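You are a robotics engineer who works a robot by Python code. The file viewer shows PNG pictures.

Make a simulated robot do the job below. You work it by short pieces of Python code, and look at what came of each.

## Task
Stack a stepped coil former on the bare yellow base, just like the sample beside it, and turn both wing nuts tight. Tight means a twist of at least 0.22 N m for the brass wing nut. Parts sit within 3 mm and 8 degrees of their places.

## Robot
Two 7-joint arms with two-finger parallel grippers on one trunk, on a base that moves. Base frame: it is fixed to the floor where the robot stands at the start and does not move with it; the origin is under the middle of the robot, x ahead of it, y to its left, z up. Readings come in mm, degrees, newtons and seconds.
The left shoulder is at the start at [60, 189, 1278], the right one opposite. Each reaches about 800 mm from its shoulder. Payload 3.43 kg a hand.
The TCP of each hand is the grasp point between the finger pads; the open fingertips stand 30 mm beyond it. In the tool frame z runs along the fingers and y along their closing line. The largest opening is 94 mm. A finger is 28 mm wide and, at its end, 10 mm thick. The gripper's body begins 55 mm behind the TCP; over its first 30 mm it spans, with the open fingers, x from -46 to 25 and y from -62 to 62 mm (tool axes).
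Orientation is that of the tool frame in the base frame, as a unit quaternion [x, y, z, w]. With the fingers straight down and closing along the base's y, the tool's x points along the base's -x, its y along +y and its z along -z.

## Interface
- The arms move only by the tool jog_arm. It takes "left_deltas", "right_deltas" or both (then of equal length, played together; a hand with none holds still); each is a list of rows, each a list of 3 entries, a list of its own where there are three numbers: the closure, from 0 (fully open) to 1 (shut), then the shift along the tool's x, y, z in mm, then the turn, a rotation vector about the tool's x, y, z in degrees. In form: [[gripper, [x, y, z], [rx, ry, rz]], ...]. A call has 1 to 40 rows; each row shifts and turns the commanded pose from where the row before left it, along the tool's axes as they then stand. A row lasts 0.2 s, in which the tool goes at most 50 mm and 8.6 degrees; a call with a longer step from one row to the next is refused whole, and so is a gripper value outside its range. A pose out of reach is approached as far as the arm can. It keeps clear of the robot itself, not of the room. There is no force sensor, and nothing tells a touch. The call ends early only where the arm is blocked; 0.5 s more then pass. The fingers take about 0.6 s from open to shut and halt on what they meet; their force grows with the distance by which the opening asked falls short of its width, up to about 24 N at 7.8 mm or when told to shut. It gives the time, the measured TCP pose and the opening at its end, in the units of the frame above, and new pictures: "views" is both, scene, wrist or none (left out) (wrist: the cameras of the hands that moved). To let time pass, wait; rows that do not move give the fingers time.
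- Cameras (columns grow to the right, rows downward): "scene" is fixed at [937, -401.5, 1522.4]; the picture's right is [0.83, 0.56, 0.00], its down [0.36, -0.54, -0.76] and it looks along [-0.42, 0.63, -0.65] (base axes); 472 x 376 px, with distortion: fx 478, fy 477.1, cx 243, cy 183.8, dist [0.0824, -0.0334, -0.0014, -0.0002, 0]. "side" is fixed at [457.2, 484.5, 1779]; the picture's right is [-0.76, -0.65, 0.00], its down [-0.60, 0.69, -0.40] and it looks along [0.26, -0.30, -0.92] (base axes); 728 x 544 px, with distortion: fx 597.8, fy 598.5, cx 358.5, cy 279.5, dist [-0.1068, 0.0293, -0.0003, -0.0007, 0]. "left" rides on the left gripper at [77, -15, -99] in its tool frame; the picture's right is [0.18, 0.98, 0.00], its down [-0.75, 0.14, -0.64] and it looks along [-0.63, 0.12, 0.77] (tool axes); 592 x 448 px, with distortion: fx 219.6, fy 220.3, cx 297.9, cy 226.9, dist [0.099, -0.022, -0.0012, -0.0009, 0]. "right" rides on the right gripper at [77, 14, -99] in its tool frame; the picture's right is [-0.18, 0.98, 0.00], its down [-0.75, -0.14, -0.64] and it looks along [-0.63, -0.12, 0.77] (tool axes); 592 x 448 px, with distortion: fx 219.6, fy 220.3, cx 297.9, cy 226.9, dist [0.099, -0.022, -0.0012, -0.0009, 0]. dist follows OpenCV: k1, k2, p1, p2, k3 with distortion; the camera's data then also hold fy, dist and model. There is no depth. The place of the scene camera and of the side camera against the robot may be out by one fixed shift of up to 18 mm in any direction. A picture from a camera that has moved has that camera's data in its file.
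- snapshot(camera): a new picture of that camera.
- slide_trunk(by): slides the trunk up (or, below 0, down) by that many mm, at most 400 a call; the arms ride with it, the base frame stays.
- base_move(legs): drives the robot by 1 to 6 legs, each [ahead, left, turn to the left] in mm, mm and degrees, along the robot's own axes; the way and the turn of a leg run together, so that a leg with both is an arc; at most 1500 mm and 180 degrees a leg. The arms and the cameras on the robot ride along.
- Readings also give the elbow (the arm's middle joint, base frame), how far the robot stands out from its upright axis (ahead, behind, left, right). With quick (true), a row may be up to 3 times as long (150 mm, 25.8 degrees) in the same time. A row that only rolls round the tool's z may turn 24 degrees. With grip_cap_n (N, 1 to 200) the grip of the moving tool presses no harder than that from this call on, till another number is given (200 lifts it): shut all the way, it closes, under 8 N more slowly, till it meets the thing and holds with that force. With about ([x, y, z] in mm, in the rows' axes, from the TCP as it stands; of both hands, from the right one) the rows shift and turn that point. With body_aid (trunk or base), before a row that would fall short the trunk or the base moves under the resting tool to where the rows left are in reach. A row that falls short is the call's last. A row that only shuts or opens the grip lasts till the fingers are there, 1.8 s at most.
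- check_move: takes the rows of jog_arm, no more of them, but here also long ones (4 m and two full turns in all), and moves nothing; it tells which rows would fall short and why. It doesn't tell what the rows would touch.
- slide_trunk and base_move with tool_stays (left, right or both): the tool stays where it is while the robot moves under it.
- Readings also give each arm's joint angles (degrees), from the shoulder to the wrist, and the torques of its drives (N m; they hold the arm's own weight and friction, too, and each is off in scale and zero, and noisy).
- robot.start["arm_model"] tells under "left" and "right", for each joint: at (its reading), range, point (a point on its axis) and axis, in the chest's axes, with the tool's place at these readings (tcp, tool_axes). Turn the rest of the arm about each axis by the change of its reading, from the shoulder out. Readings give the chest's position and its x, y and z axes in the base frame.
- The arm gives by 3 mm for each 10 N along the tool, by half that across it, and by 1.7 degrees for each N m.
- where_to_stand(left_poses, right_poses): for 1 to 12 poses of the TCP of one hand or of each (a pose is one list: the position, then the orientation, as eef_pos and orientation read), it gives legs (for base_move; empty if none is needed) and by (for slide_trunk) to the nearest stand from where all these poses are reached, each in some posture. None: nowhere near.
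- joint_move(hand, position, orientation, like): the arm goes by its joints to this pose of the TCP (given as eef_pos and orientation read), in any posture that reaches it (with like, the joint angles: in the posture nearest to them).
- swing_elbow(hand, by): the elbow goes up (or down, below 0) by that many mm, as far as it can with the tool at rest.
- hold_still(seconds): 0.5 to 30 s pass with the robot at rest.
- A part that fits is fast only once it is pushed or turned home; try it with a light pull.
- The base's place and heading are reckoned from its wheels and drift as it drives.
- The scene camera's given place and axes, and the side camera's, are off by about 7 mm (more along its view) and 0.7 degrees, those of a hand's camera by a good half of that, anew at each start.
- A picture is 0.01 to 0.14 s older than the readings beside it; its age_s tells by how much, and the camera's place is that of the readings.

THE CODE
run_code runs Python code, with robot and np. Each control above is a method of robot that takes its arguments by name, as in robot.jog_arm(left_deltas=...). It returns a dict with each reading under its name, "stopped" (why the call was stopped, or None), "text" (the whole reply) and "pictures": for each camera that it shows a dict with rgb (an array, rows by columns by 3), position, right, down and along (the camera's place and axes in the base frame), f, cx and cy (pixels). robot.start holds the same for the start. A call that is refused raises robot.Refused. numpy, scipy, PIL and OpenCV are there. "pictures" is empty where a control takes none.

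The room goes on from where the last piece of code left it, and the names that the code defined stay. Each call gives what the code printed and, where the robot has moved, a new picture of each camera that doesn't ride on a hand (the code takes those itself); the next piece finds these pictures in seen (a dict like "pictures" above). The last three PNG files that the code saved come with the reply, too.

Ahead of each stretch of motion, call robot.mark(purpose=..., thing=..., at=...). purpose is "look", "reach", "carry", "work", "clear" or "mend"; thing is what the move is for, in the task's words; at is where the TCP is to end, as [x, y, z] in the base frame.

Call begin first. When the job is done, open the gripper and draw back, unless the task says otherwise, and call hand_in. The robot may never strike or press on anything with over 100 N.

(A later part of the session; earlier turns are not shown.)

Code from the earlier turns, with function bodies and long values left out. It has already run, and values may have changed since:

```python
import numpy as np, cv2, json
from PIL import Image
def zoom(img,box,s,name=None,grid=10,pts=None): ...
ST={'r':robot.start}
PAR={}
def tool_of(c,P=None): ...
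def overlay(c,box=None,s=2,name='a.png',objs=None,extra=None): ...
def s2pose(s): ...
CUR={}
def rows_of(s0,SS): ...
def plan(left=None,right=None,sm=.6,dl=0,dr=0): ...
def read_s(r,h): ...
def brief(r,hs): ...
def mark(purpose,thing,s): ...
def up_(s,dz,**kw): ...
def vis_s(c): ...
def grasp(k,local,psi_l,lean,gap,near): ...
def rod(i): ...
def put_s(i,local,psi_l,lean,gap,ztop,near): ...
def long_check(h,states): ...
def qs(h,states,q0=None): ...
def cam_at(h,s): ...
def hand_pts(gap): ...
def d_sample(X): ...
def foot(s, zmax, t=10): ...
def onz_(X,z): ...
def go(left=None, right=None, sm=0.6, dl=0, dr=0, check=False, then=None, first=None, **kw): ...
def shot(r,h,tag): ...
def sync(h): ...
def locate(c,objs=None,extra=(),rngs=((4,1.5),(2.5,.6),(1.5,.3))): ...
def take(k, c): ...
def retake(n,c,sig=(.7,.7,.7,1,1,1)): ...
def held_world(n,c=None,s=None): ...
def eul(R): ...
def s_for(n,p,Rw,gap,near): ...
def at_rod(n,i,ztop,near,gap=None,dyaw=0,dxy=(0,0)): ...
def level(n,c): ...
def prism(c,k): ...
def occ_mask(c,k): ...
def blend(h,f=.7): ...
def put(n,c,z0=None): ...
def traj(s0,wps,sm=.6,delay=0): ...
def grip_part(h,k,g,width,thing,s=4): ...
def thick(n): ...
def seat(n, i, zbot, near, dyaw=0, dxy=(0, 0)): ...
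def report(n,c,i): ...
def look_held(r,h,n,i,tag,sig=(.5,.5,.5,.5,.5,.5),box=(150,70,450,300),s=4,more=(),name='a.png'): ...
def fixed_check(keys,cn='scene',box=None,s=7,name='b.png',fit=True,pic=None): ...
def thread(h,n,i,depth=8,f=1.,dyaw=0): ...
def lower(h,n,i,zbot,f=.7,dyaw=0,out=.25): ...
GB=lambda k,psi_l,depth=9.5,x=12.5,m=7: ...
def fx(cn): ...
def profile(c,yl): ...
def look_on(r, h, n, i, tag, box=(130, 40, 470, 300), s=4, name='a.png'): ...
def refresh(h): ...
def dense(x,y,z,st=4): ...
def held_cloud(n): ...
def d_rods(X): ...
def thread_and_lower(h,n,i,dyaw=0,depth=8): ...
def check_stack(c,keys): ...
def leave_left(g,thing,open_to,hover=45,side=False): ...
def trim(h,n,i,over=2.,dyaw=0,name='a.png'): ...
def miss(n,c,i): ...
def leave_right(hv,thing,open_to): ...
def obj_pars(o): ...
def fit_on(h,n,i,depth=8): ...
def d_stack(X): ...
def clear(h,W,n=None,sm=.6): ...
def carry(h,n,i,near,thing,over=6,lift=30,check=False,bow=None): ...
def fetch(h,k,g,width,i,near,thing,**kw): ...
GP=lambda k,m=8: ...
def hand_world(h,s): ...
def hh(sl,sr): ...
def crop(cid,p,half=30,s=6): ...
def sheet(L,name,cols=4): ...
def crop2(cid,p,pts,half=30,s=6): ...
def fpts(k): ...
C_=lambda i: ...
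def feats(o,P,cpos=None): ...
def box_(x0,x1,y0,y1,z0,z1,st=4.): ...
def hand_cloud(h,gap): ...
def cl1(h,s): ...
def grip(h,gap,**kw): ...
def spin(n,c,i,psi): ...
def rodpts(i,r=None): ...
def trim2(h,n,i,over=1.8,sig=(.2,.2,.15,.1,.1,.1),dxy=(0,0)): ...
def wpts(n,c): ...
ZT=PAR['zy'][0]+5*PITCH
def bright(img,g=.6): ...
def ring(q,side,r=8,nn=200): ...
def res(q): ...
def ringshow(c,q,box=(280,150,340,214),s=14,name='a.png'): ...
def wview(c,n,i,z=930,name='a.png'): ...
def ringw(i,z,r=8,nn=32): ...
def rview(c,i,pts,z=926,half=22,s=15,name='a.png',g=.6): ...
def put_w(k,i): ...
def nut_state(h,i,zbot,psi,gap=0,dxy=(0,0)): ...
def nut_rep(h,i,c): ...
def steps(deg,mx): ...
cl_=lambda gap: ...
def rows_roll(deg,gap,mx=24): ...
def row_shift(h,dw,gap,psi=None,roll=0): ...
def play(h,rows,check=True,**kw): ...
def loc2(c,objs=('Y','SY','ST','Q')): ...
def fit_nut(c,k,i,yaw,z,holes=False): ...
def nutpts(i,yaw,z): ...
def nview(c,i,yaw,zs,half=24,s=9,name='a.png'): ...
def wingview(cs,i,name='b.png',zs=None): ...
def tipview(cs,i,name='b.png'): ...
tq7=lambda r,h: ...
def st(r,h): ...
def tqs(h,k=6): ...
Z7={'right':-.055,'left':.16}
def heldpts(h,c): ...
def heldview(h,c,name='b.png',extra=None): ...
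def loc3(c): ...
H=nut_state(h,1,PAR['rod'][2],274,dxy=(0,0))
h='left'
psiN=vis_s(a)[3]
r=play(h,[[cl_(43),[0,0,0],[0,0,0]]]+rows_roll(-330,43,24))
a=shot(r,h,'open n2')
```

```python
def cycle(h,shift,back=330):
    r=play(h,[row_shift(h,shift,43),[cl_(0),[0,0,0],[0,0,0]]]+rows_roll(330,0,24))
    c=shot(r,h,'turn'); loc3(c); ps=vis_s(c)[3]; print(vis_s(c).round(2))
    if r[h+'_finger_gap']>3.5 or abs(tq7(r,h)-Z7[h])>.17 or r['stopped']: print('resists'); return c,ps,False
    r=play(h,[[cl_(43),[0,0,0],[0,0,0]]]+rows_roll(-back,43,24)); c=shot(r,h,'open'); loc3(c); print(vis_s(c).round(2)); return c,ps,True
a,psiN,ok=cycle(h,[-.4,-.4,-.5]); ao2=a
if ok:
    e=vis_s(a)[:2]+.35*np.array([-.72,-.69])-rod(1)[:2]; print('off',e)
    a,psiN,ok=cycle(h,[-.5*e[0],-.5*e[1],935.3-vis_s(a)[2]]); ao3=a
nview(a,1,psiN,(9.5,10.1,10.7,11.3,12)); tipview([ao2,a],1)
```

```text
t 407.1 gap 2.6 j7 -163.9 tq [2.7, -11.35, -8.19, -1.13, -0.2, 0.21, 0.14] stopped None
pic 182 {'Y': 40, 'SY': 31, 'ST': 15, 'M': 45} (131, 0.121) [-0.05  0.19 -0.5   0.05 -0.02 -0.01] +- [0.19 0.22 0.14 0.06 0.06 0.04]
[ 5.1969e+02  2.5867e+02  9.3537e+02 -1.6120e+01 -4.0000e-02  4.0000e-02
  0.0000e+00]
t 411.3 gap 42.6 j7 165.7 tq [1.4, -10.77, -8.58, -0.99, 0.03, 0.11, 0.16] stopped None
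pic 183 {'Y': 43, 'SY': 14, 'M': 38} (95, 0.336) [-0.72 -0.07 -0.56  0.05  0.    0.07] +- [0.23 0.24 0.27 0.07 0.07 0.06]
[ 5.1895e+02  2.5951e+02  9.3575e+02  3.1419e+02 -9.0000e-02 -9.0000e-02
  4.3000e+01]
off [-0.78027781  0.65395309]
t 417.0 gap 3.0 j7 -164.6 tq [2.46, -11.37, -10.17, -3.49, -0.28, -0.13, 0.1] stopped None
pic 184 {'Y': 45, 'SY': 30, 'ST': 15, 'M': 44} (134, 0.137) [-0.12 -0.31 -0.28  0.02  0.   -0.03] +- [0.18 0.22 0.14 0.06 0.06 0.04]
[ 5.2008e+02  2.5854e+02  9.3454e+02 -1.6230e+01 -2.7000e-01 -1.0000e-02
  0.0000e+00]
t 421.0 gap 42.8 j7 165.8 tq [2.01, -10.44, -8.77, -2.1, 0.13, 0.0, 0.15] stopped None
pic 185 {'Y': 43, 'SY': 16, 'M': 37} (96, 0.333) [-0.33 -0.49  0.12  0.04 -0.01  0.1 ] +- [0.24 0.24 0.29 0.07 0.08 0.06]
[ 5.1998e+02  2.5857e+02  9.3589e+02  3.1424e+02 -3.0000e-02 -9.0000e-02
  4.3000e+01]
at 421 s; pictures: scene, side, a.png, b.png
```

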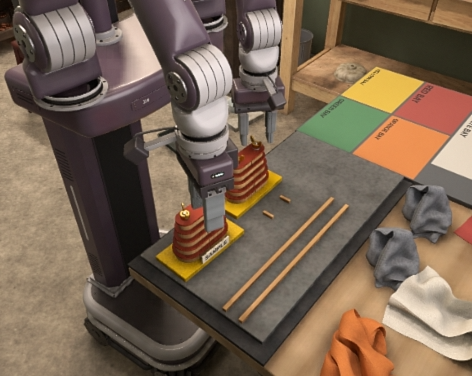

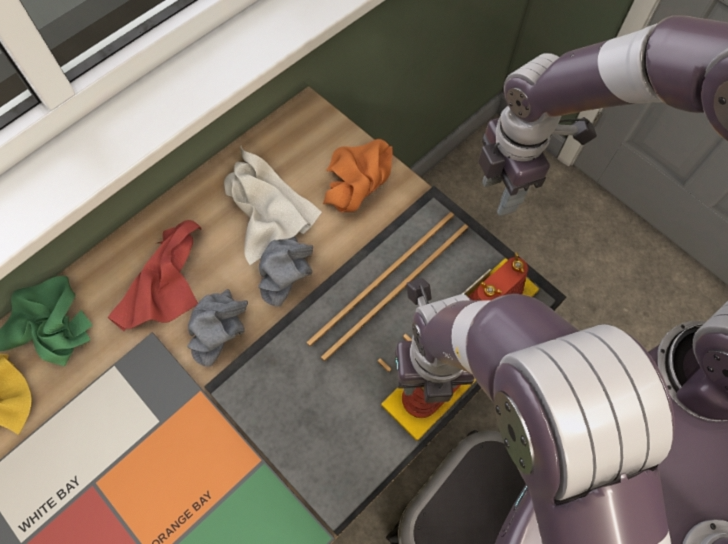

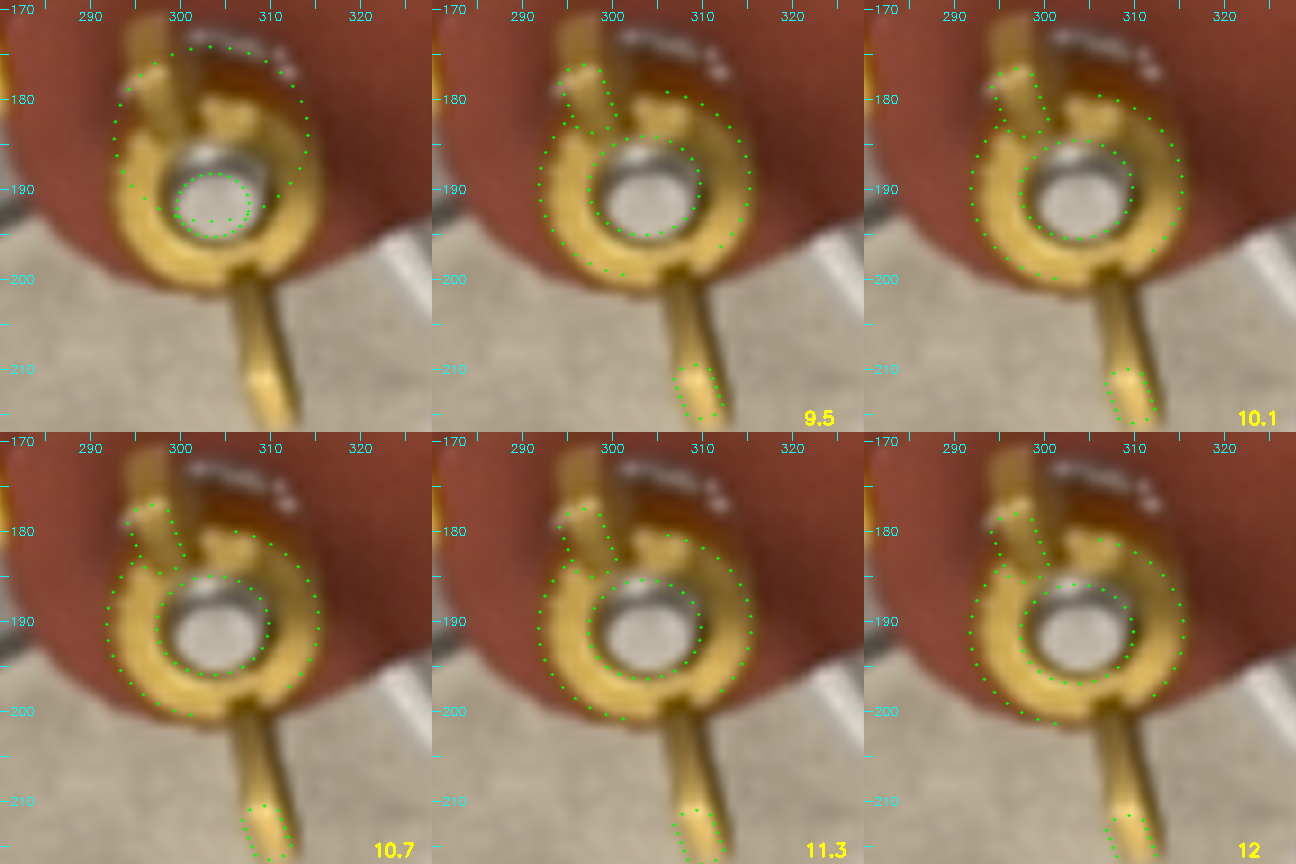

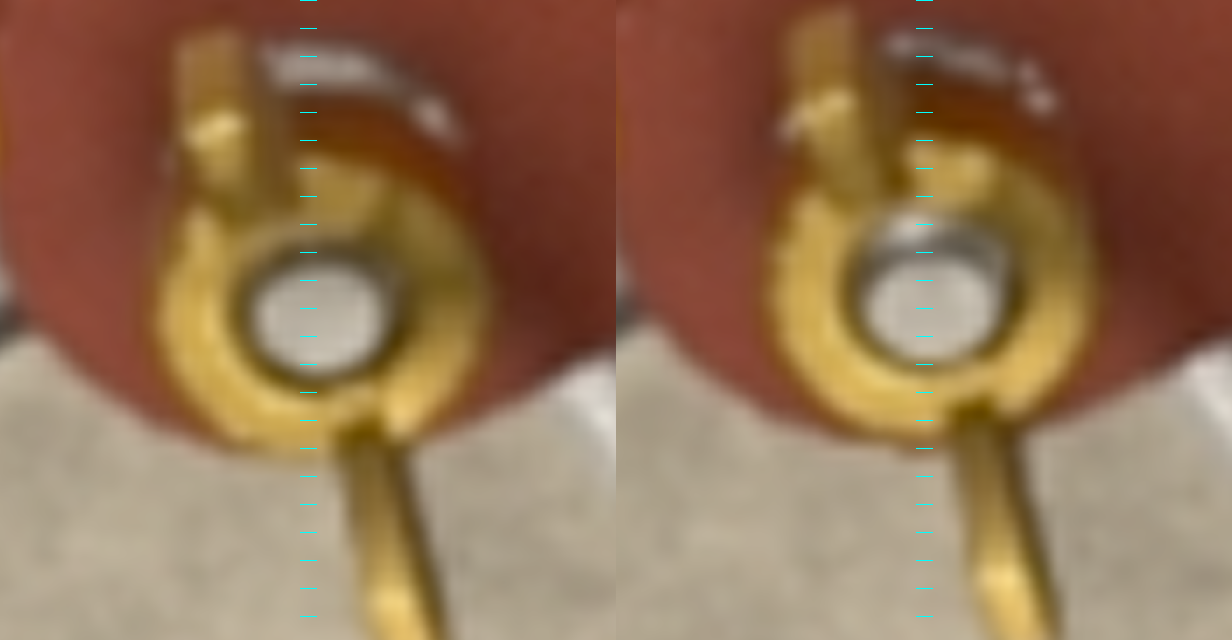

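```python
def resist(r,h,lim=.13): return r[h+'_finger_gap']>3.5 or abs(tq7(r,h)-Z7[h])>lim or r['stopped']
r=play(h,[row_shift(h,[-.15,.15,-.5],43),[cl_(0),[0,0,0],[0,0,0]]]+rows_roll(240,0,24),grip_cap_n=12); tot=240
while tot<330 and not resist(r,h):
    r=play(h,rows_roll(30,0,15)); tot+=30
a=shot(r,h,'turn n2'); loc3(a); psiN=vis_s(a)[3]; print(tot,vis_s(a).round(2),(vis_s(a)-CUR[h]).round(2))
overlay(a,(180,70,420,280),5,'a.png')
```

```text
t 425.6 gap 2.7 j7 -74.4 tq [2.22, -11.99, -9.65, -2.56, -0.07, -0.18, 0.04] stopped None
t 426.4 gap 2.7 j7 -104.9 tq [3.6, -11.52, -9.86, -2.19, -0.43, 0.13, 0.09] stopped None
t 427.4 gap 2.7 j7 -135.2 tq [2.95, -12.28, -9.98, -3.25, -0.38, -0.32, 0.15] stopped None
t 428.2 gap 2.7 j7 -164.3 tq [2.81, -11.69, -10.51, -3.18, -0.34, -0.38, 0.16] stopped None
pic 186 {'Y': 45, 'SY': 30, 'ST': 14, 'M': 44} (133, 0.178) [ 0.4  -0.58 -0.76 -0.01  0.02  0.04] +- [0.18 0.22 0.14 0.06 0.06 0.04]
330 [ 5.2020e+02  2.5833e+02  9.3399e+02 -1.6080e+01 -2.7000e-01  1.0000e-01
  0.0000e+00] [ 0.7  -0.28 -0.99 -0.18 -0.25  0.23  0.  ]
at 428 s; pictures: scene, side, a.png
```

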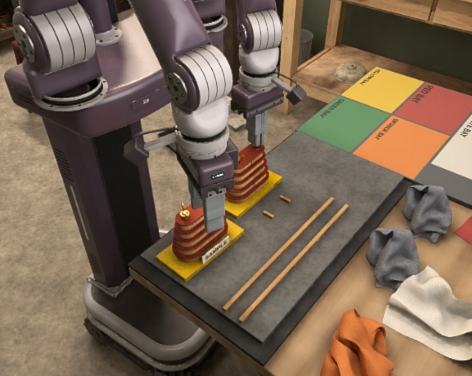

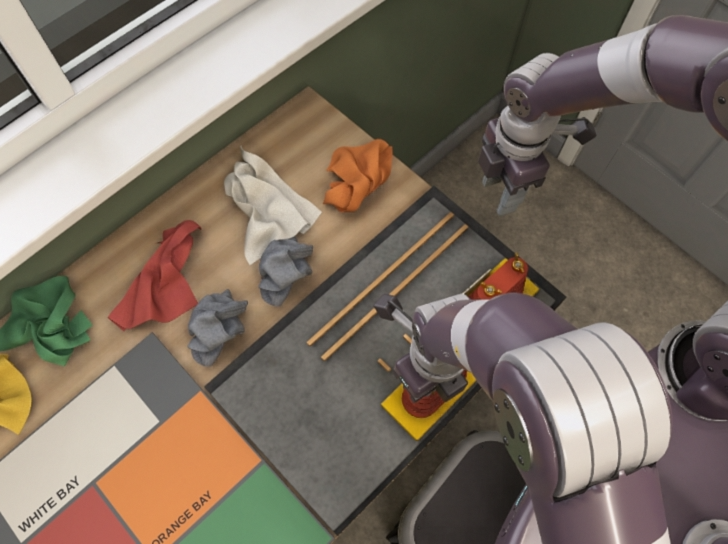

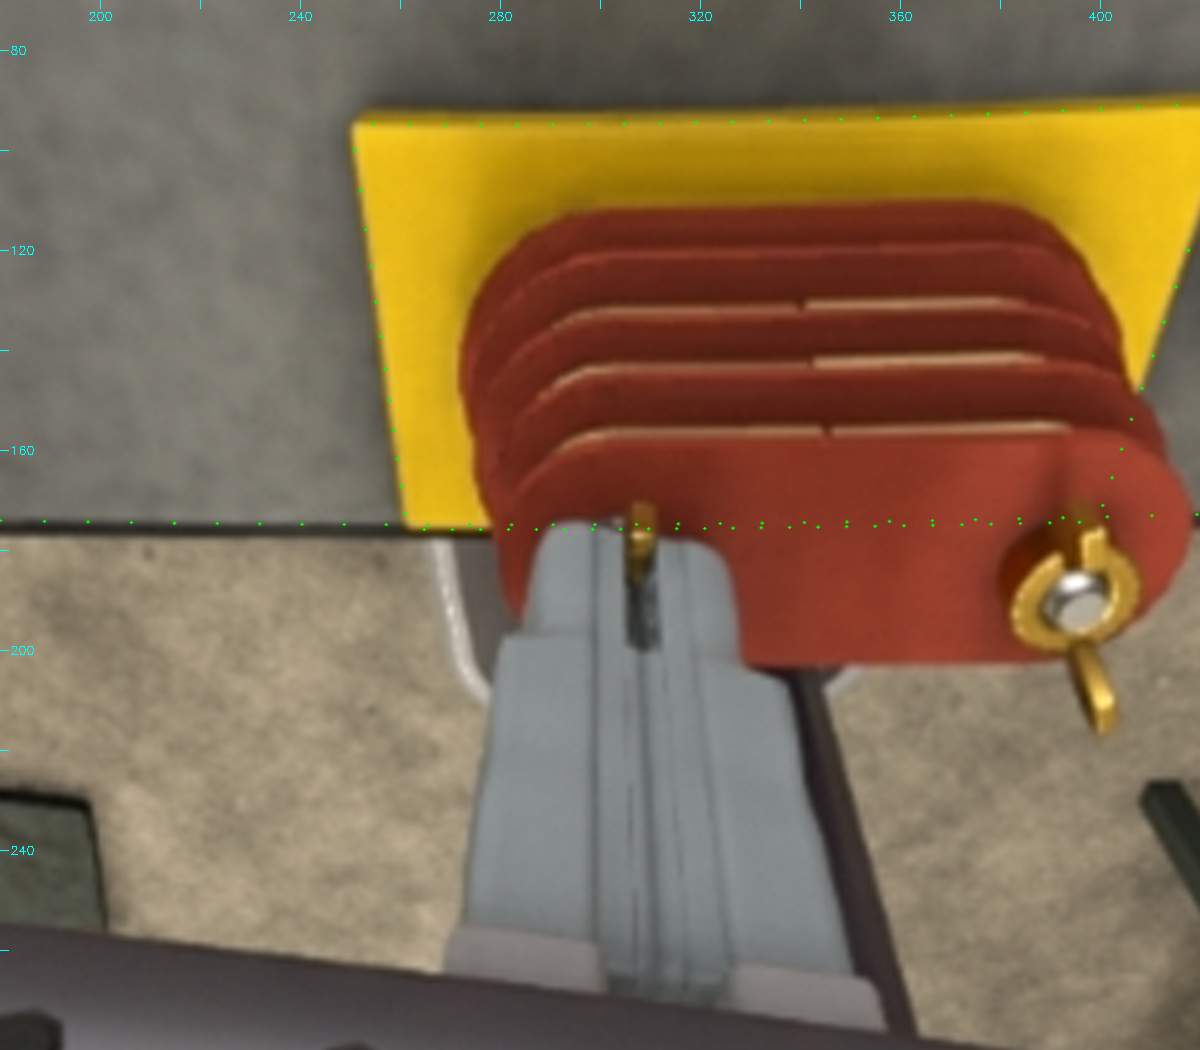

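```python
r=play(h,[[cl_(43),[0,0,0],[0,0,0]]]+rows_roll(-180,43,24),grip_cap_n=16); a=shot(r,h,'open n2'); loc3(a); v=vis_s(a); print(v.round(2))
nview(a,1,psiN,(8.8,9.3,9.8,10.3,10.8))
P,Rt=tool_of(a); e=(P+Rt@[0,.35,30])[:2]-rod(1)[:2]; print('off',e)
sh=[-.6*e[0],-.6*e[1],np.clip(935.0-v[2],-.8,.5)]
rows=([row_shift(h,sh,43)] if np.linalg.norm(sh)>.4 else [])+[[cl_(0),[0,0,0],[0,0,0]]]+rows_roll(24,0,12)
r=play(h,rows); tot=24
while tot<175 and not resist(r,h,.12):
    d=min(18,178-tot); r=play(h,rows_roll(d,0,9)); tot+=d
v,s_=tqs(h,2); print(tot,np.r_[tq7(r,h),v]-Z7[h],s_['left_finger_gap'])
```

```text
t 430.9 gap 42.4 j7 16.7 tq [1.39, -10.57, -8.88, -1.85, 0.09, 0.15, 0.07] stopped None
pic 187 {'Y': 46, 'SY': 46, 'ST': 51, 'Q': 49, 'M': 70} (262, 0.194) [-0.26 -1.31 -0.34  0.04 -0.01  0.01] +- [0.17 0.21 0.14 0.05 0.05 0.04]
[ 5.1961e+02  2.5951e+02  9.3600e+02  1.6414e+02 -2.0000e-02 -7.0000e-02
  4.3000e+01]
off [0.23035105 1.23673401]
t 433.8 gap 2.5 j7 -8.1 tq [1.22, -9.52, -7.36, -0.07, 0.02, 0.64, 0.14] stopped None
t 434.6 gap 2.5 j7 -25.8 tq [0.59, -10.01, -7.0, 0.06, -0.02, 0.56, 0.21] stopped None
t 435.3 gap 2.5 j7 -43.8 tq [1.73, -9.88, -7.47, -0.52, -0.1, 0.49, 0.1] stopped None
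t 436.1 gap 2.5 j7 -62.2 tq [1.91, -9.9, -8.37, -1.78, -0.1, -0.01, 0.0] stopped None
78 [-0.16 -0.18 -0.06] 2.5
at 437 s; pictures: scene, side, a.png
```

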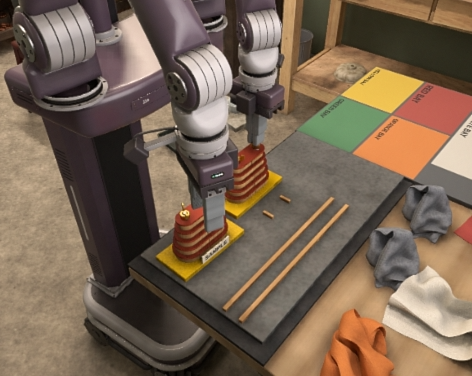

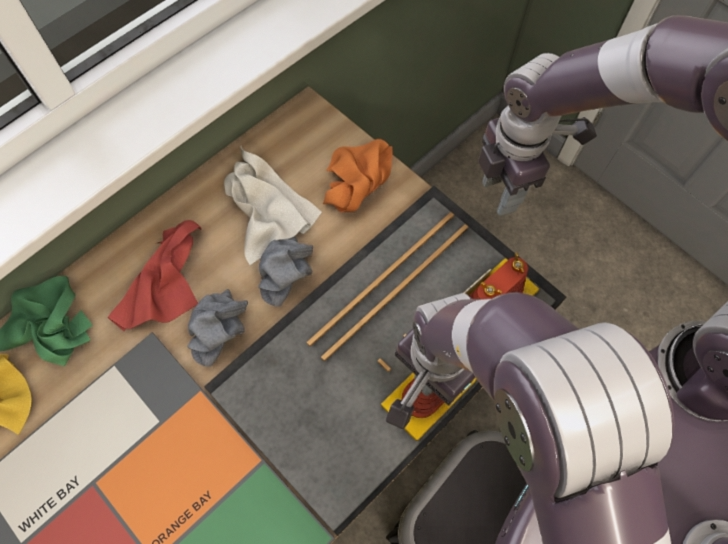

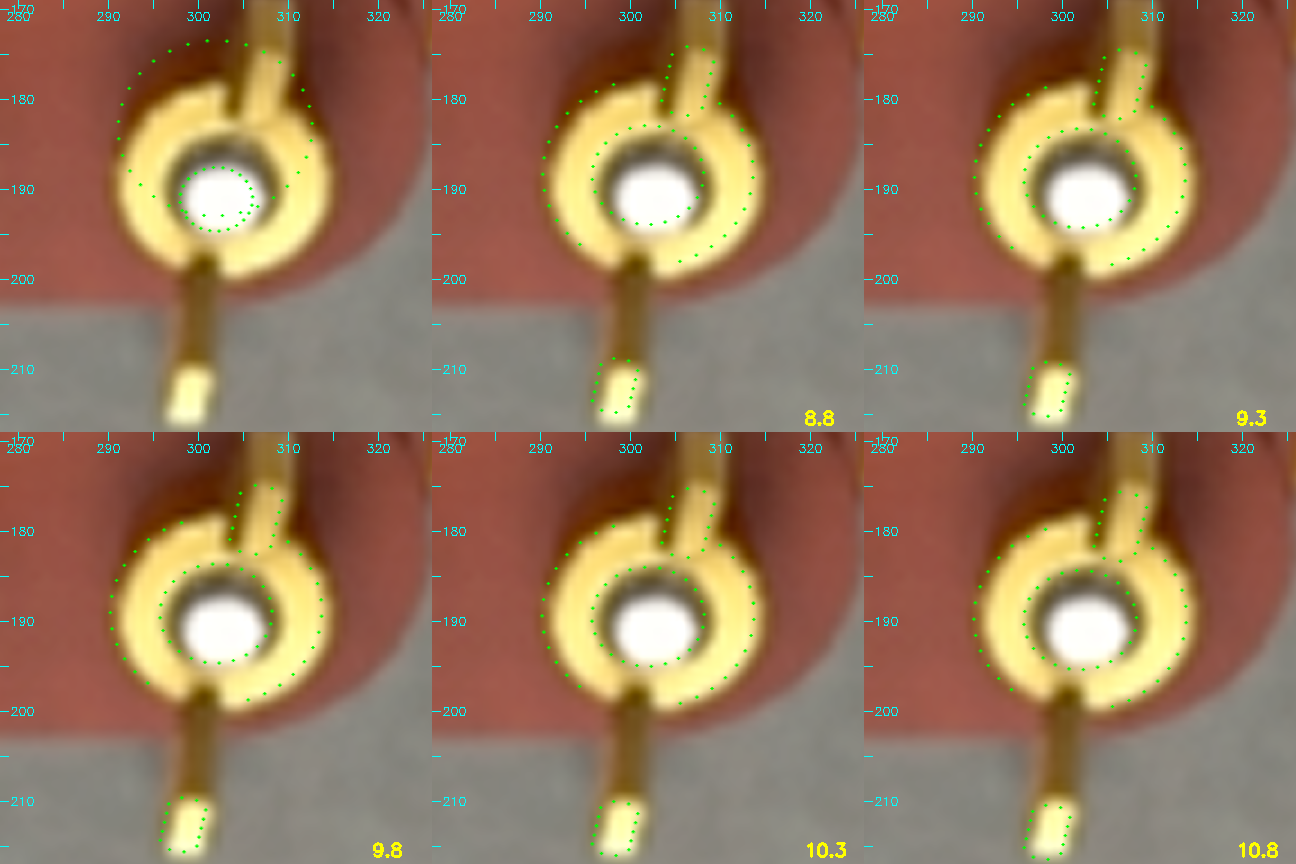

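```python
r=play(h,rows_roll(16,0,5.5)); v,s_=tqs(h,2); T1=-(np.r_[tq7(r,h),v]-Z7[h]); print(T1,T1.mean(),s_['left_finger_gap'])
if T1.mean()<.36 and s_['left_finger_gap']<3:
    d=float(np.clip((.41-T1.mean())/.013,4,12)); r=play(h,rows_roll(d,0,4)); v,s_=tqs(h,3); T1=-(np.r_[tq7(r,h),v]-Z7[h]); print(d,T1,T1.mean(),s_['left_finger_gap'])
a=shot(r,h,'tight n2'); loc3(a); print(vis_s(a).round(2),(vis_s(a)-CUR[h]).round(2))
overlay(a,(180,70,420,280),5,'a.png')
```

```text
t 438.2 gap 2.8 j7 -77.4 tq [1.56, -10.46, -7.99, -1.73, -0.32, -0.23, -0.25] stopped None
[0.41 0.22 0.23] 0.2866666666666667 2.5
t 440.4 gap 3.5 j7 -87.6 tq [1.58, -10.39, -8.44, -1.88, -0.39, -0.38, -0.29] stopped None
9.487179487179485 [0.45 0.4  0.45 0.26] 0.38999999999999996 2.8
pic 188 {'Y': 50, 'SY': 13, 'Q': 160, 'M': 39} (262, 0.086) [-0.01 -0.52  0.19  0.02 -0.02  0.05] +- [0.19 0.18 0.24 0.05 0.06 0.04]
[ 5.1967e+02  2.5846e+02  9.3542e+02  6.1230e+01 -2.8000e-01  5.2000e-01
  0.0000e+00] [ 0.31  0.6   1.25  0.61 -0.26  0.65  0.  ]
at 442 s; pictures: scene, side, a.png
```

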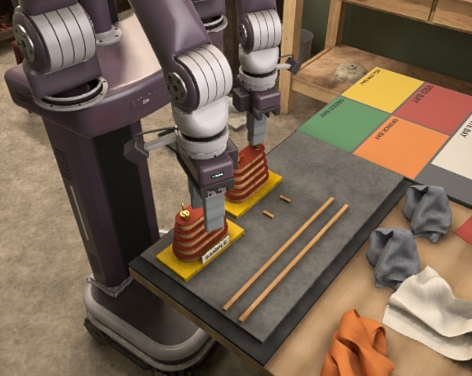

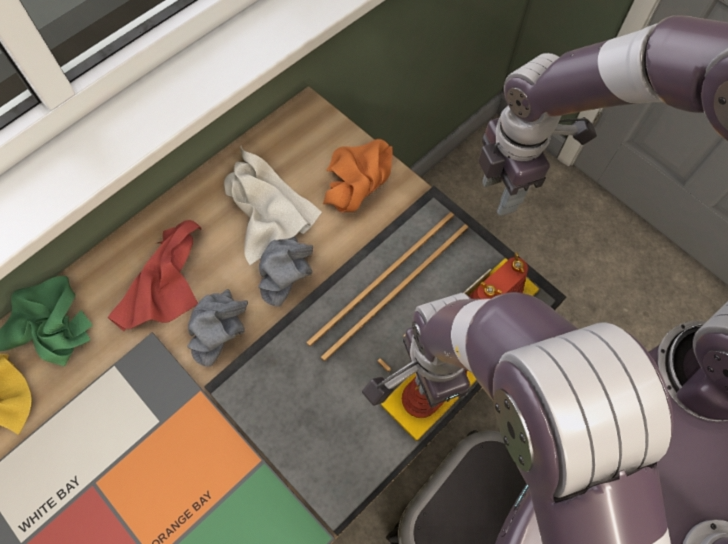

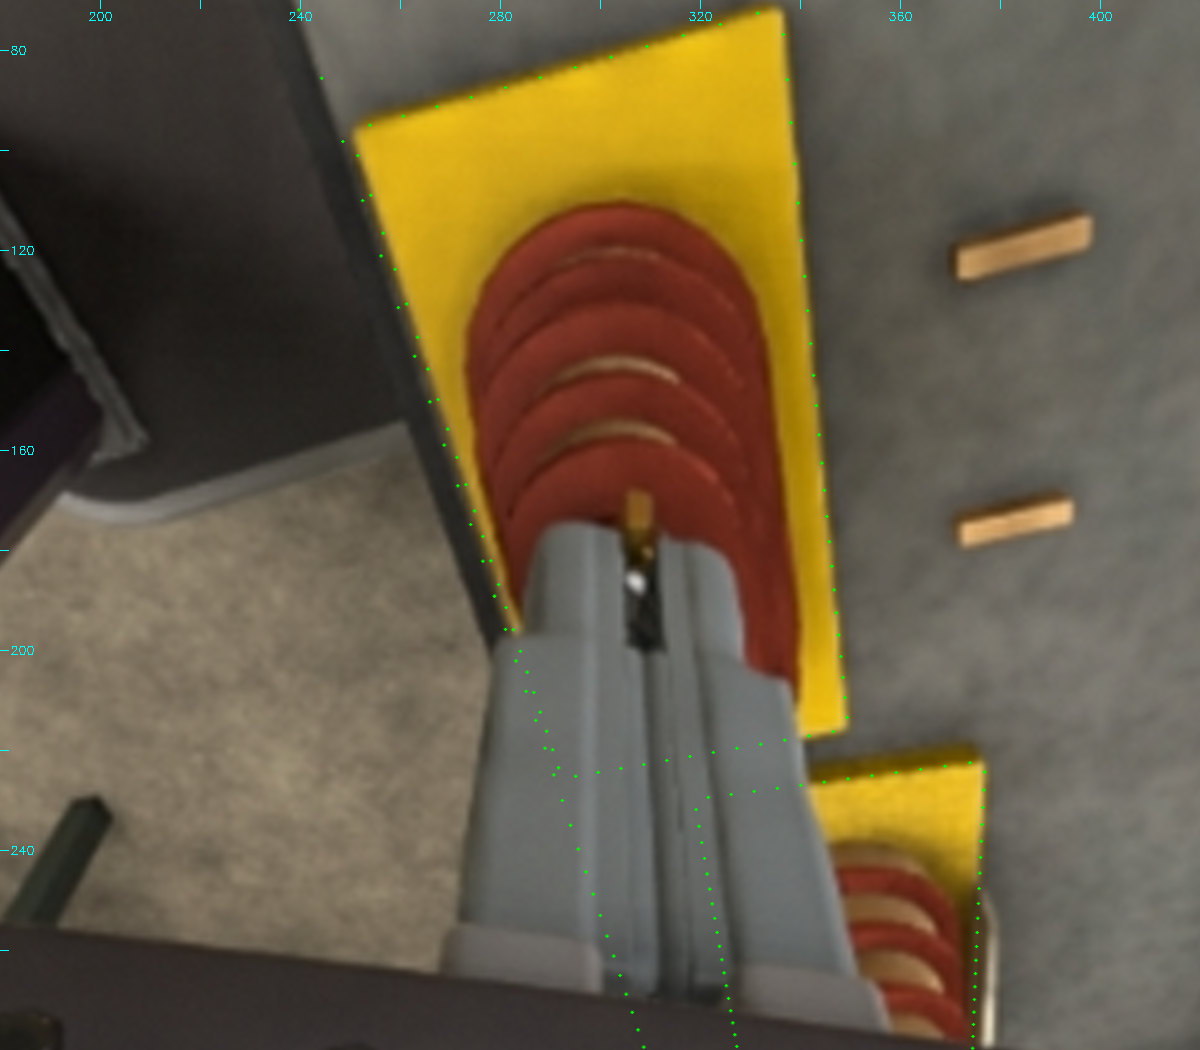

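```python
s=CUR['left'].copy()
mark('clear','left wing nut',s)
r=play('left',[[cl_(43),[0,0,0],[0,0,0]]],grip_cap_n=200)
a=shot(r,'left','done n2'); loc3(a)
print(vis_s(a))
fit_nut(a,'s_n2',1,63,ZT+9.2)
Image.fromarray(a.rgb).resize((1184,896),Image.LANCZOS).save('full.png')
```

```text
t 442.7 gap 42.9 j7 -87.7 tq [1.02, -10.71, -8.42, -1.28, -0.06, 0.03, 0.22] stopped None
pic 189 {'Y': 40, 'Q': 158, 'M': 40} (238, 0.085) [-0.22 -0.    0.3  -0.   -0.    0.08] +- [0.2  0.19 0.26 0.06 0.06 0.04]
[ 5.20476303e+02  2.58671352e+02  9.34756923e+02  6.06540824e+01
 -2.05017092e-01  1.57783088e-01  4.30000000e+01]
nut [0.46 0.13] yaw 63.0 hub top over plate [9.28] bottom over tip [-12.48] n 36 0.28 [0.76]
at 443 s; pictures: scene, side, a.png, full.png
```

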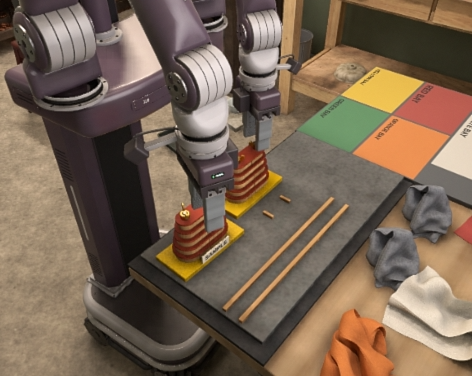

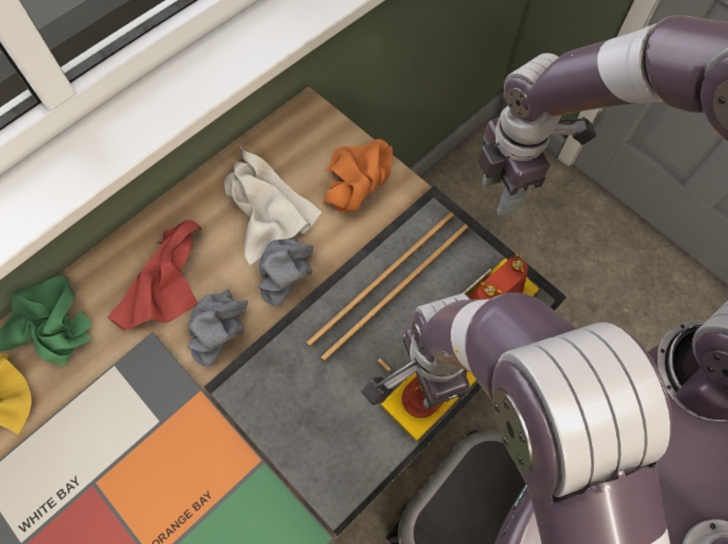

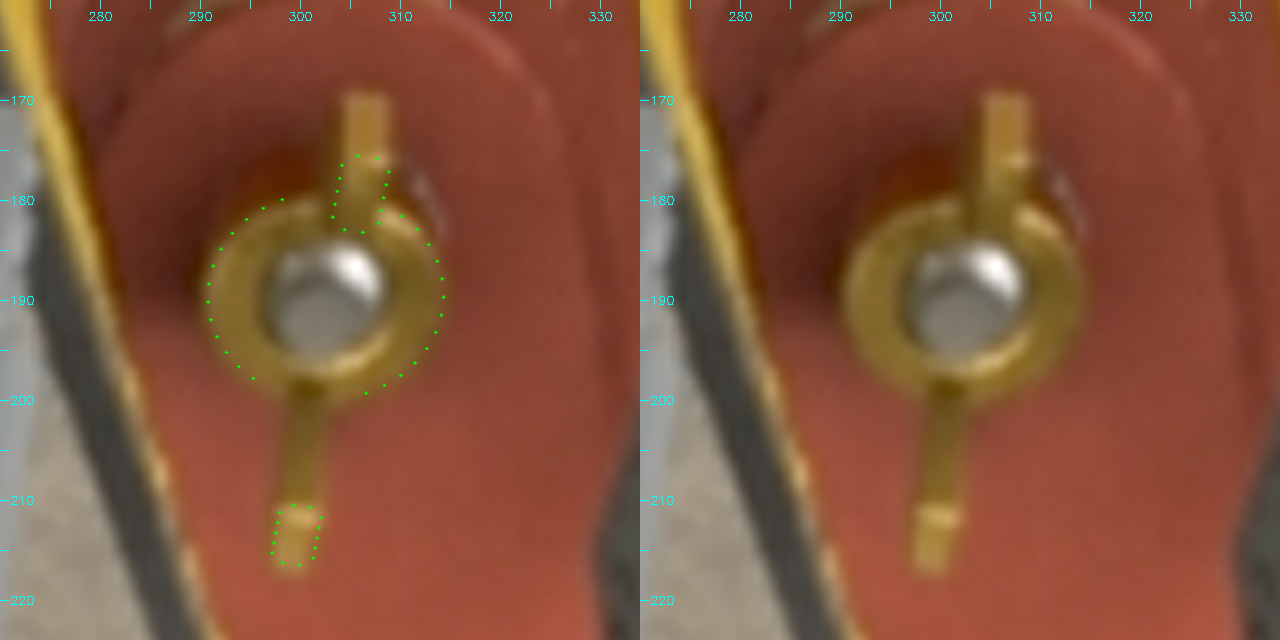

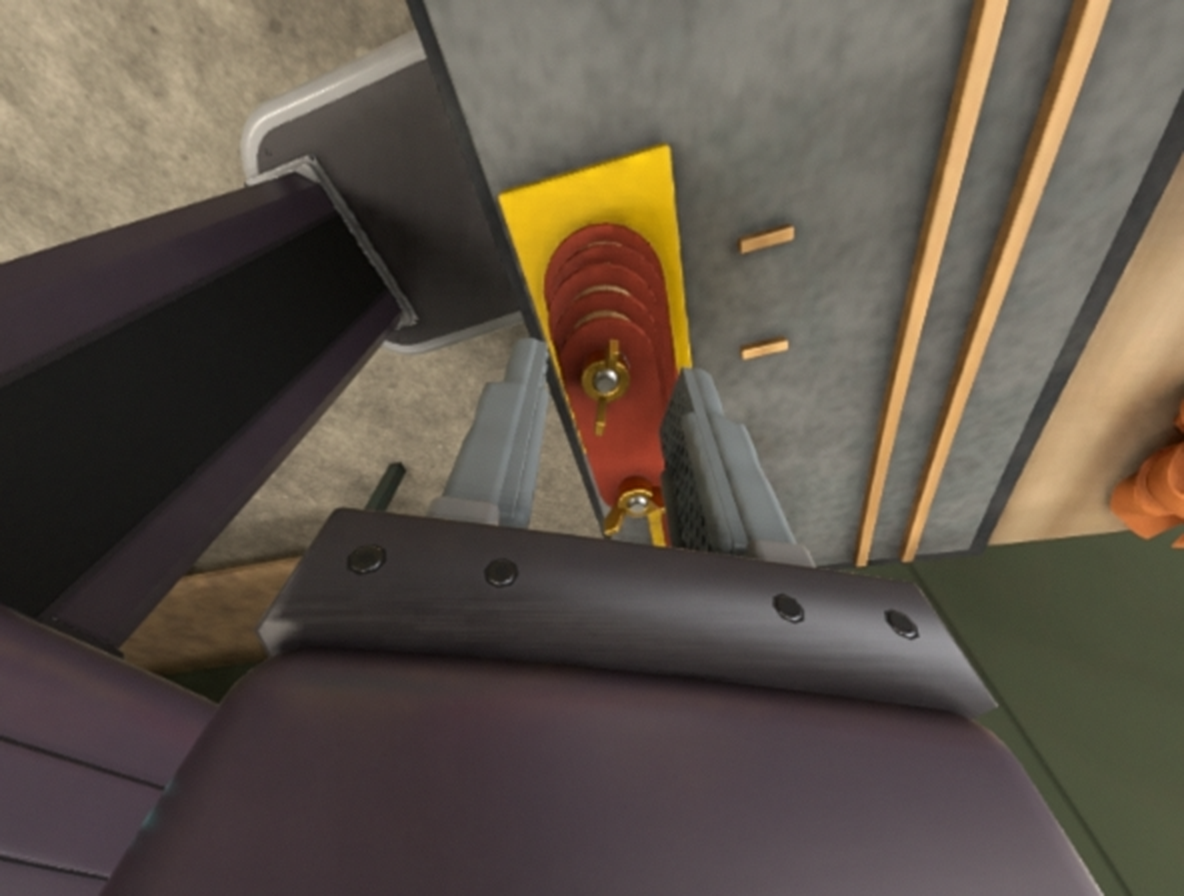

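```python
nview(a,0,195.07,[9.1],half=30,s=9,name='b.png')
sync('left'); s=CUR['left'].copy(); print(s.round(1))
s1=up_(s,30); s2=np.array([590,400,1010,60.,0,0,43.])
for t in np.linspace(0,1,4): print(cl1('left',s*(1-t)+s1*t))
for t in np.linspace(0,1,4): print(cl1('left',s1*(1-t)+s2*t))
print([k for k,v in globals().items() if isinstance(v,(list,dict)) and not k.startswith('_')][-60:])
print(ST['r']['text'])
```

```text
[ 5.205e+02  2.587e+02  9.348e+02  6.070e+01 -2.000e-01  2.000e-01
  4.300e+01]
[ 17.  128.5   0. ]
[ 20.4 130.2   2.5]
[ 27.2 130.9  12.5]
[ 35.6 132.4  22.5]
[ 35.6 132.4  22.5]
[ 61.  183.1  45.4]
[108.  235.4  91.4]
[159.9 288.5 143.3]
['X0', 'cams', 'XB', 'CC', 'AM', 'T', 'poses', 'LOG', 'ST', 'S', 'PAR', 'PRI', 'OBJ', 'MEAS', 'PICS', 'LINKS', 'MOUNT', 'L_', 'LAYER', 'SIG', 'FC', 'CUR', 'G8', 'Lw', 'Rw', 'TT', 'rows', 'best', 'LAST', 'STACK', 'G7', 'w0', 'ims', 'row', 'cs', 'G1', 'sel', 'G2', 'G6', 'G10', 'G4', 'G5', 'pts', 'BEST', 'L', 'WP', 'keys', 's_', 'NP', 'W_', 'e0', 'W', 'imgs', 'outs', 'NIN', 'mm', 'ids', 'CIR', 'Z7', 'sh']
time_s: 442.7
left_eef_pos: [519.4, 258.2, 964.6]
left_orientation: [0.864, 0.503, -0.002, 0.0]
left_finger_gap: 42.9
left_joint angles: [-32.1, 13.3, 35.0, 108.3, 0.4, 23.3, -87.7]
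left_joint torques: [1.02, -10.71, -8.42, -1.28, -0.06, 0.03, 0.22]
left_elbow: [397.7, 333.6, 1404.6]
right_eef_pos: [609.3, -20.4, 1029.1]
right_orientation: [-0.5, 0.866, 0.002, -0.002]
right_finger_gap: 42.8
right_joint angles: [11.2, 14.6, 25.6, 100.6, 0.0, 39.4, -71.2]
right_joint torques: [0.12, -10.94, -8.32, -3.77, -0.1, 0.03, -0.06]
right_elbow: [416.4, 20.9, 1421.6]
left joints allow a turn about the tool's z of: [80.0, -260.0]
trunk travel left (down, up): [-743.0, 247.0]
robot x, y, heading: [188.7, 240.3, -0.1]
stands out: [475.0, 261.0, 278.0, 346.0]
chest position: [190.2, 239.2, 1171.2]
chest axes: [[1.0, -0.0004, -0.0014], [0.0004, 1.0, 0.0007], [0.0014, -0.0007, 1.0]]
at 443 s; pictures: b.png
```

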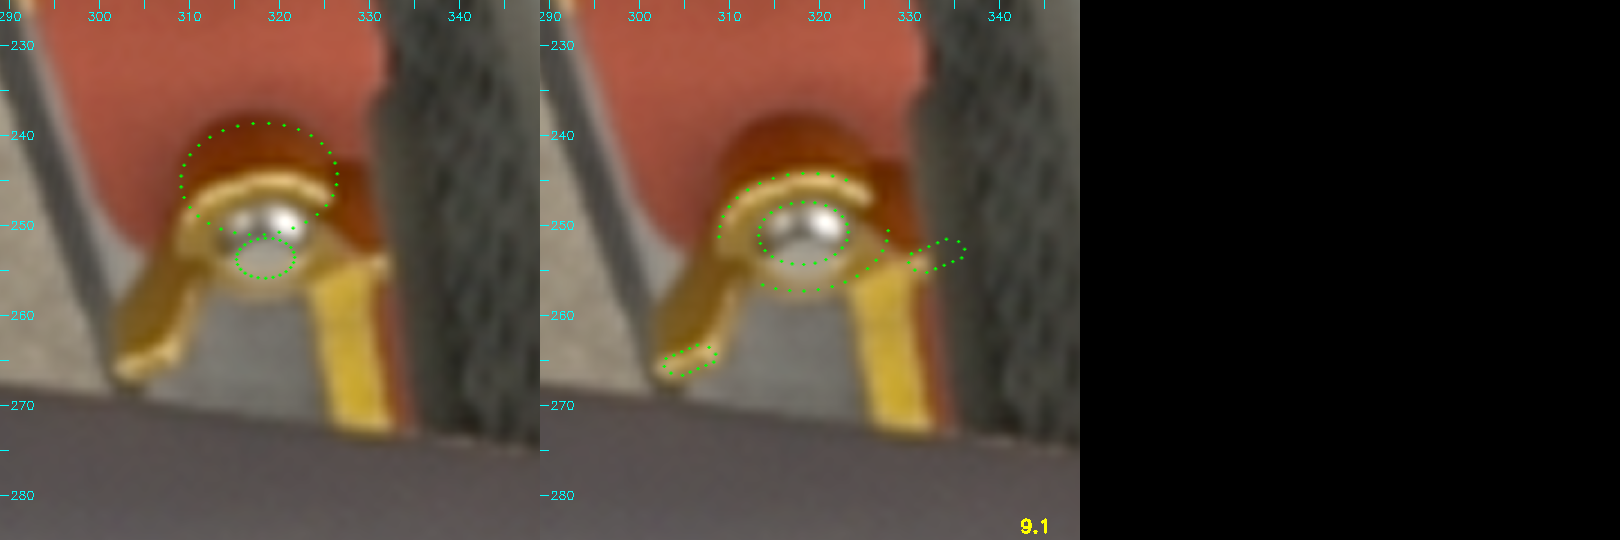

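```python
s2=np.array([525,268,1050,60.7,0,0,43.])
mark('clear','left wing nut',s2)
r=go(left=[(up_(s,25),120),(s2,200)],sm=.5,views='wrist')
a=shot(r,'left','final')
Image.fromarray(a.rgb).resize((1184,896),Image.LANCZOS).save('full.png')
p=fx('scene'); zoom(p['rgb'],(145,130,305,290),6,'sc.png',grid=0)
print(r['text'])
```

```text
t 444.4 left off [ 0.5  1.1 -0.4 -0.2  0.2 -0.3] gap 42.9 q [-30.4, 1.0, 24.8, 110.6, -0.4, 43.2, -88.8] tq [0.9, -9.59, -8.63, -2.59, 0.02, 0.06, 0.2] chest z 1171.2
time_s: 444.4
left_eef_pos: [524.6, 269.1, 1079.6]
left_orientation: [0.864, 0.504, 0.003, 0.001]
left_finger_gap: 42.9
left_joint angles: [-30.4, 1.0, 24.8, 110.6, -0.4, 43.2, -88.8]
left_joint torques: [0.9, -9.59, -8.63, -2.59, 0.02, 0.06, 0.2]
left_elbow: [336.2, 375.2, 1457.4]
right_eef_pos: [609.3, -20.3, 1029.1]
right_orientation: [-0.5, 0.866, 0.002, -0.002]
right_finger_gap: 42.8
right_joint angles: [11.2, 14.6, 25.6, 100.5, 0.0, 39.4, -71.2]
right_joint torques: [0.14, -10.96, -8.01, -3.75, -0.07, -0.05, -0.07]
right_elbow: [416.4, 20.9, 1421.6]
left joints allow a turn about the tool's z of: [80.0, -260.0]
trunk travel left (down, up): [-743.0, 247.0]
robot x, y, heading: [188.7, 240.3, -0.1]
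stands out: [475.0, 261.0, 278.0, 346.0]
chest position: [190.0, 239.4, 1171.2]
chest axes: [[1.0, -0.0003, -0.0012], [0.0004, 1.0, 0.0006], [0.0012, -0.0006, 1.0]]
at 444 s; pictures: scene, side, full.png, sc.png
```

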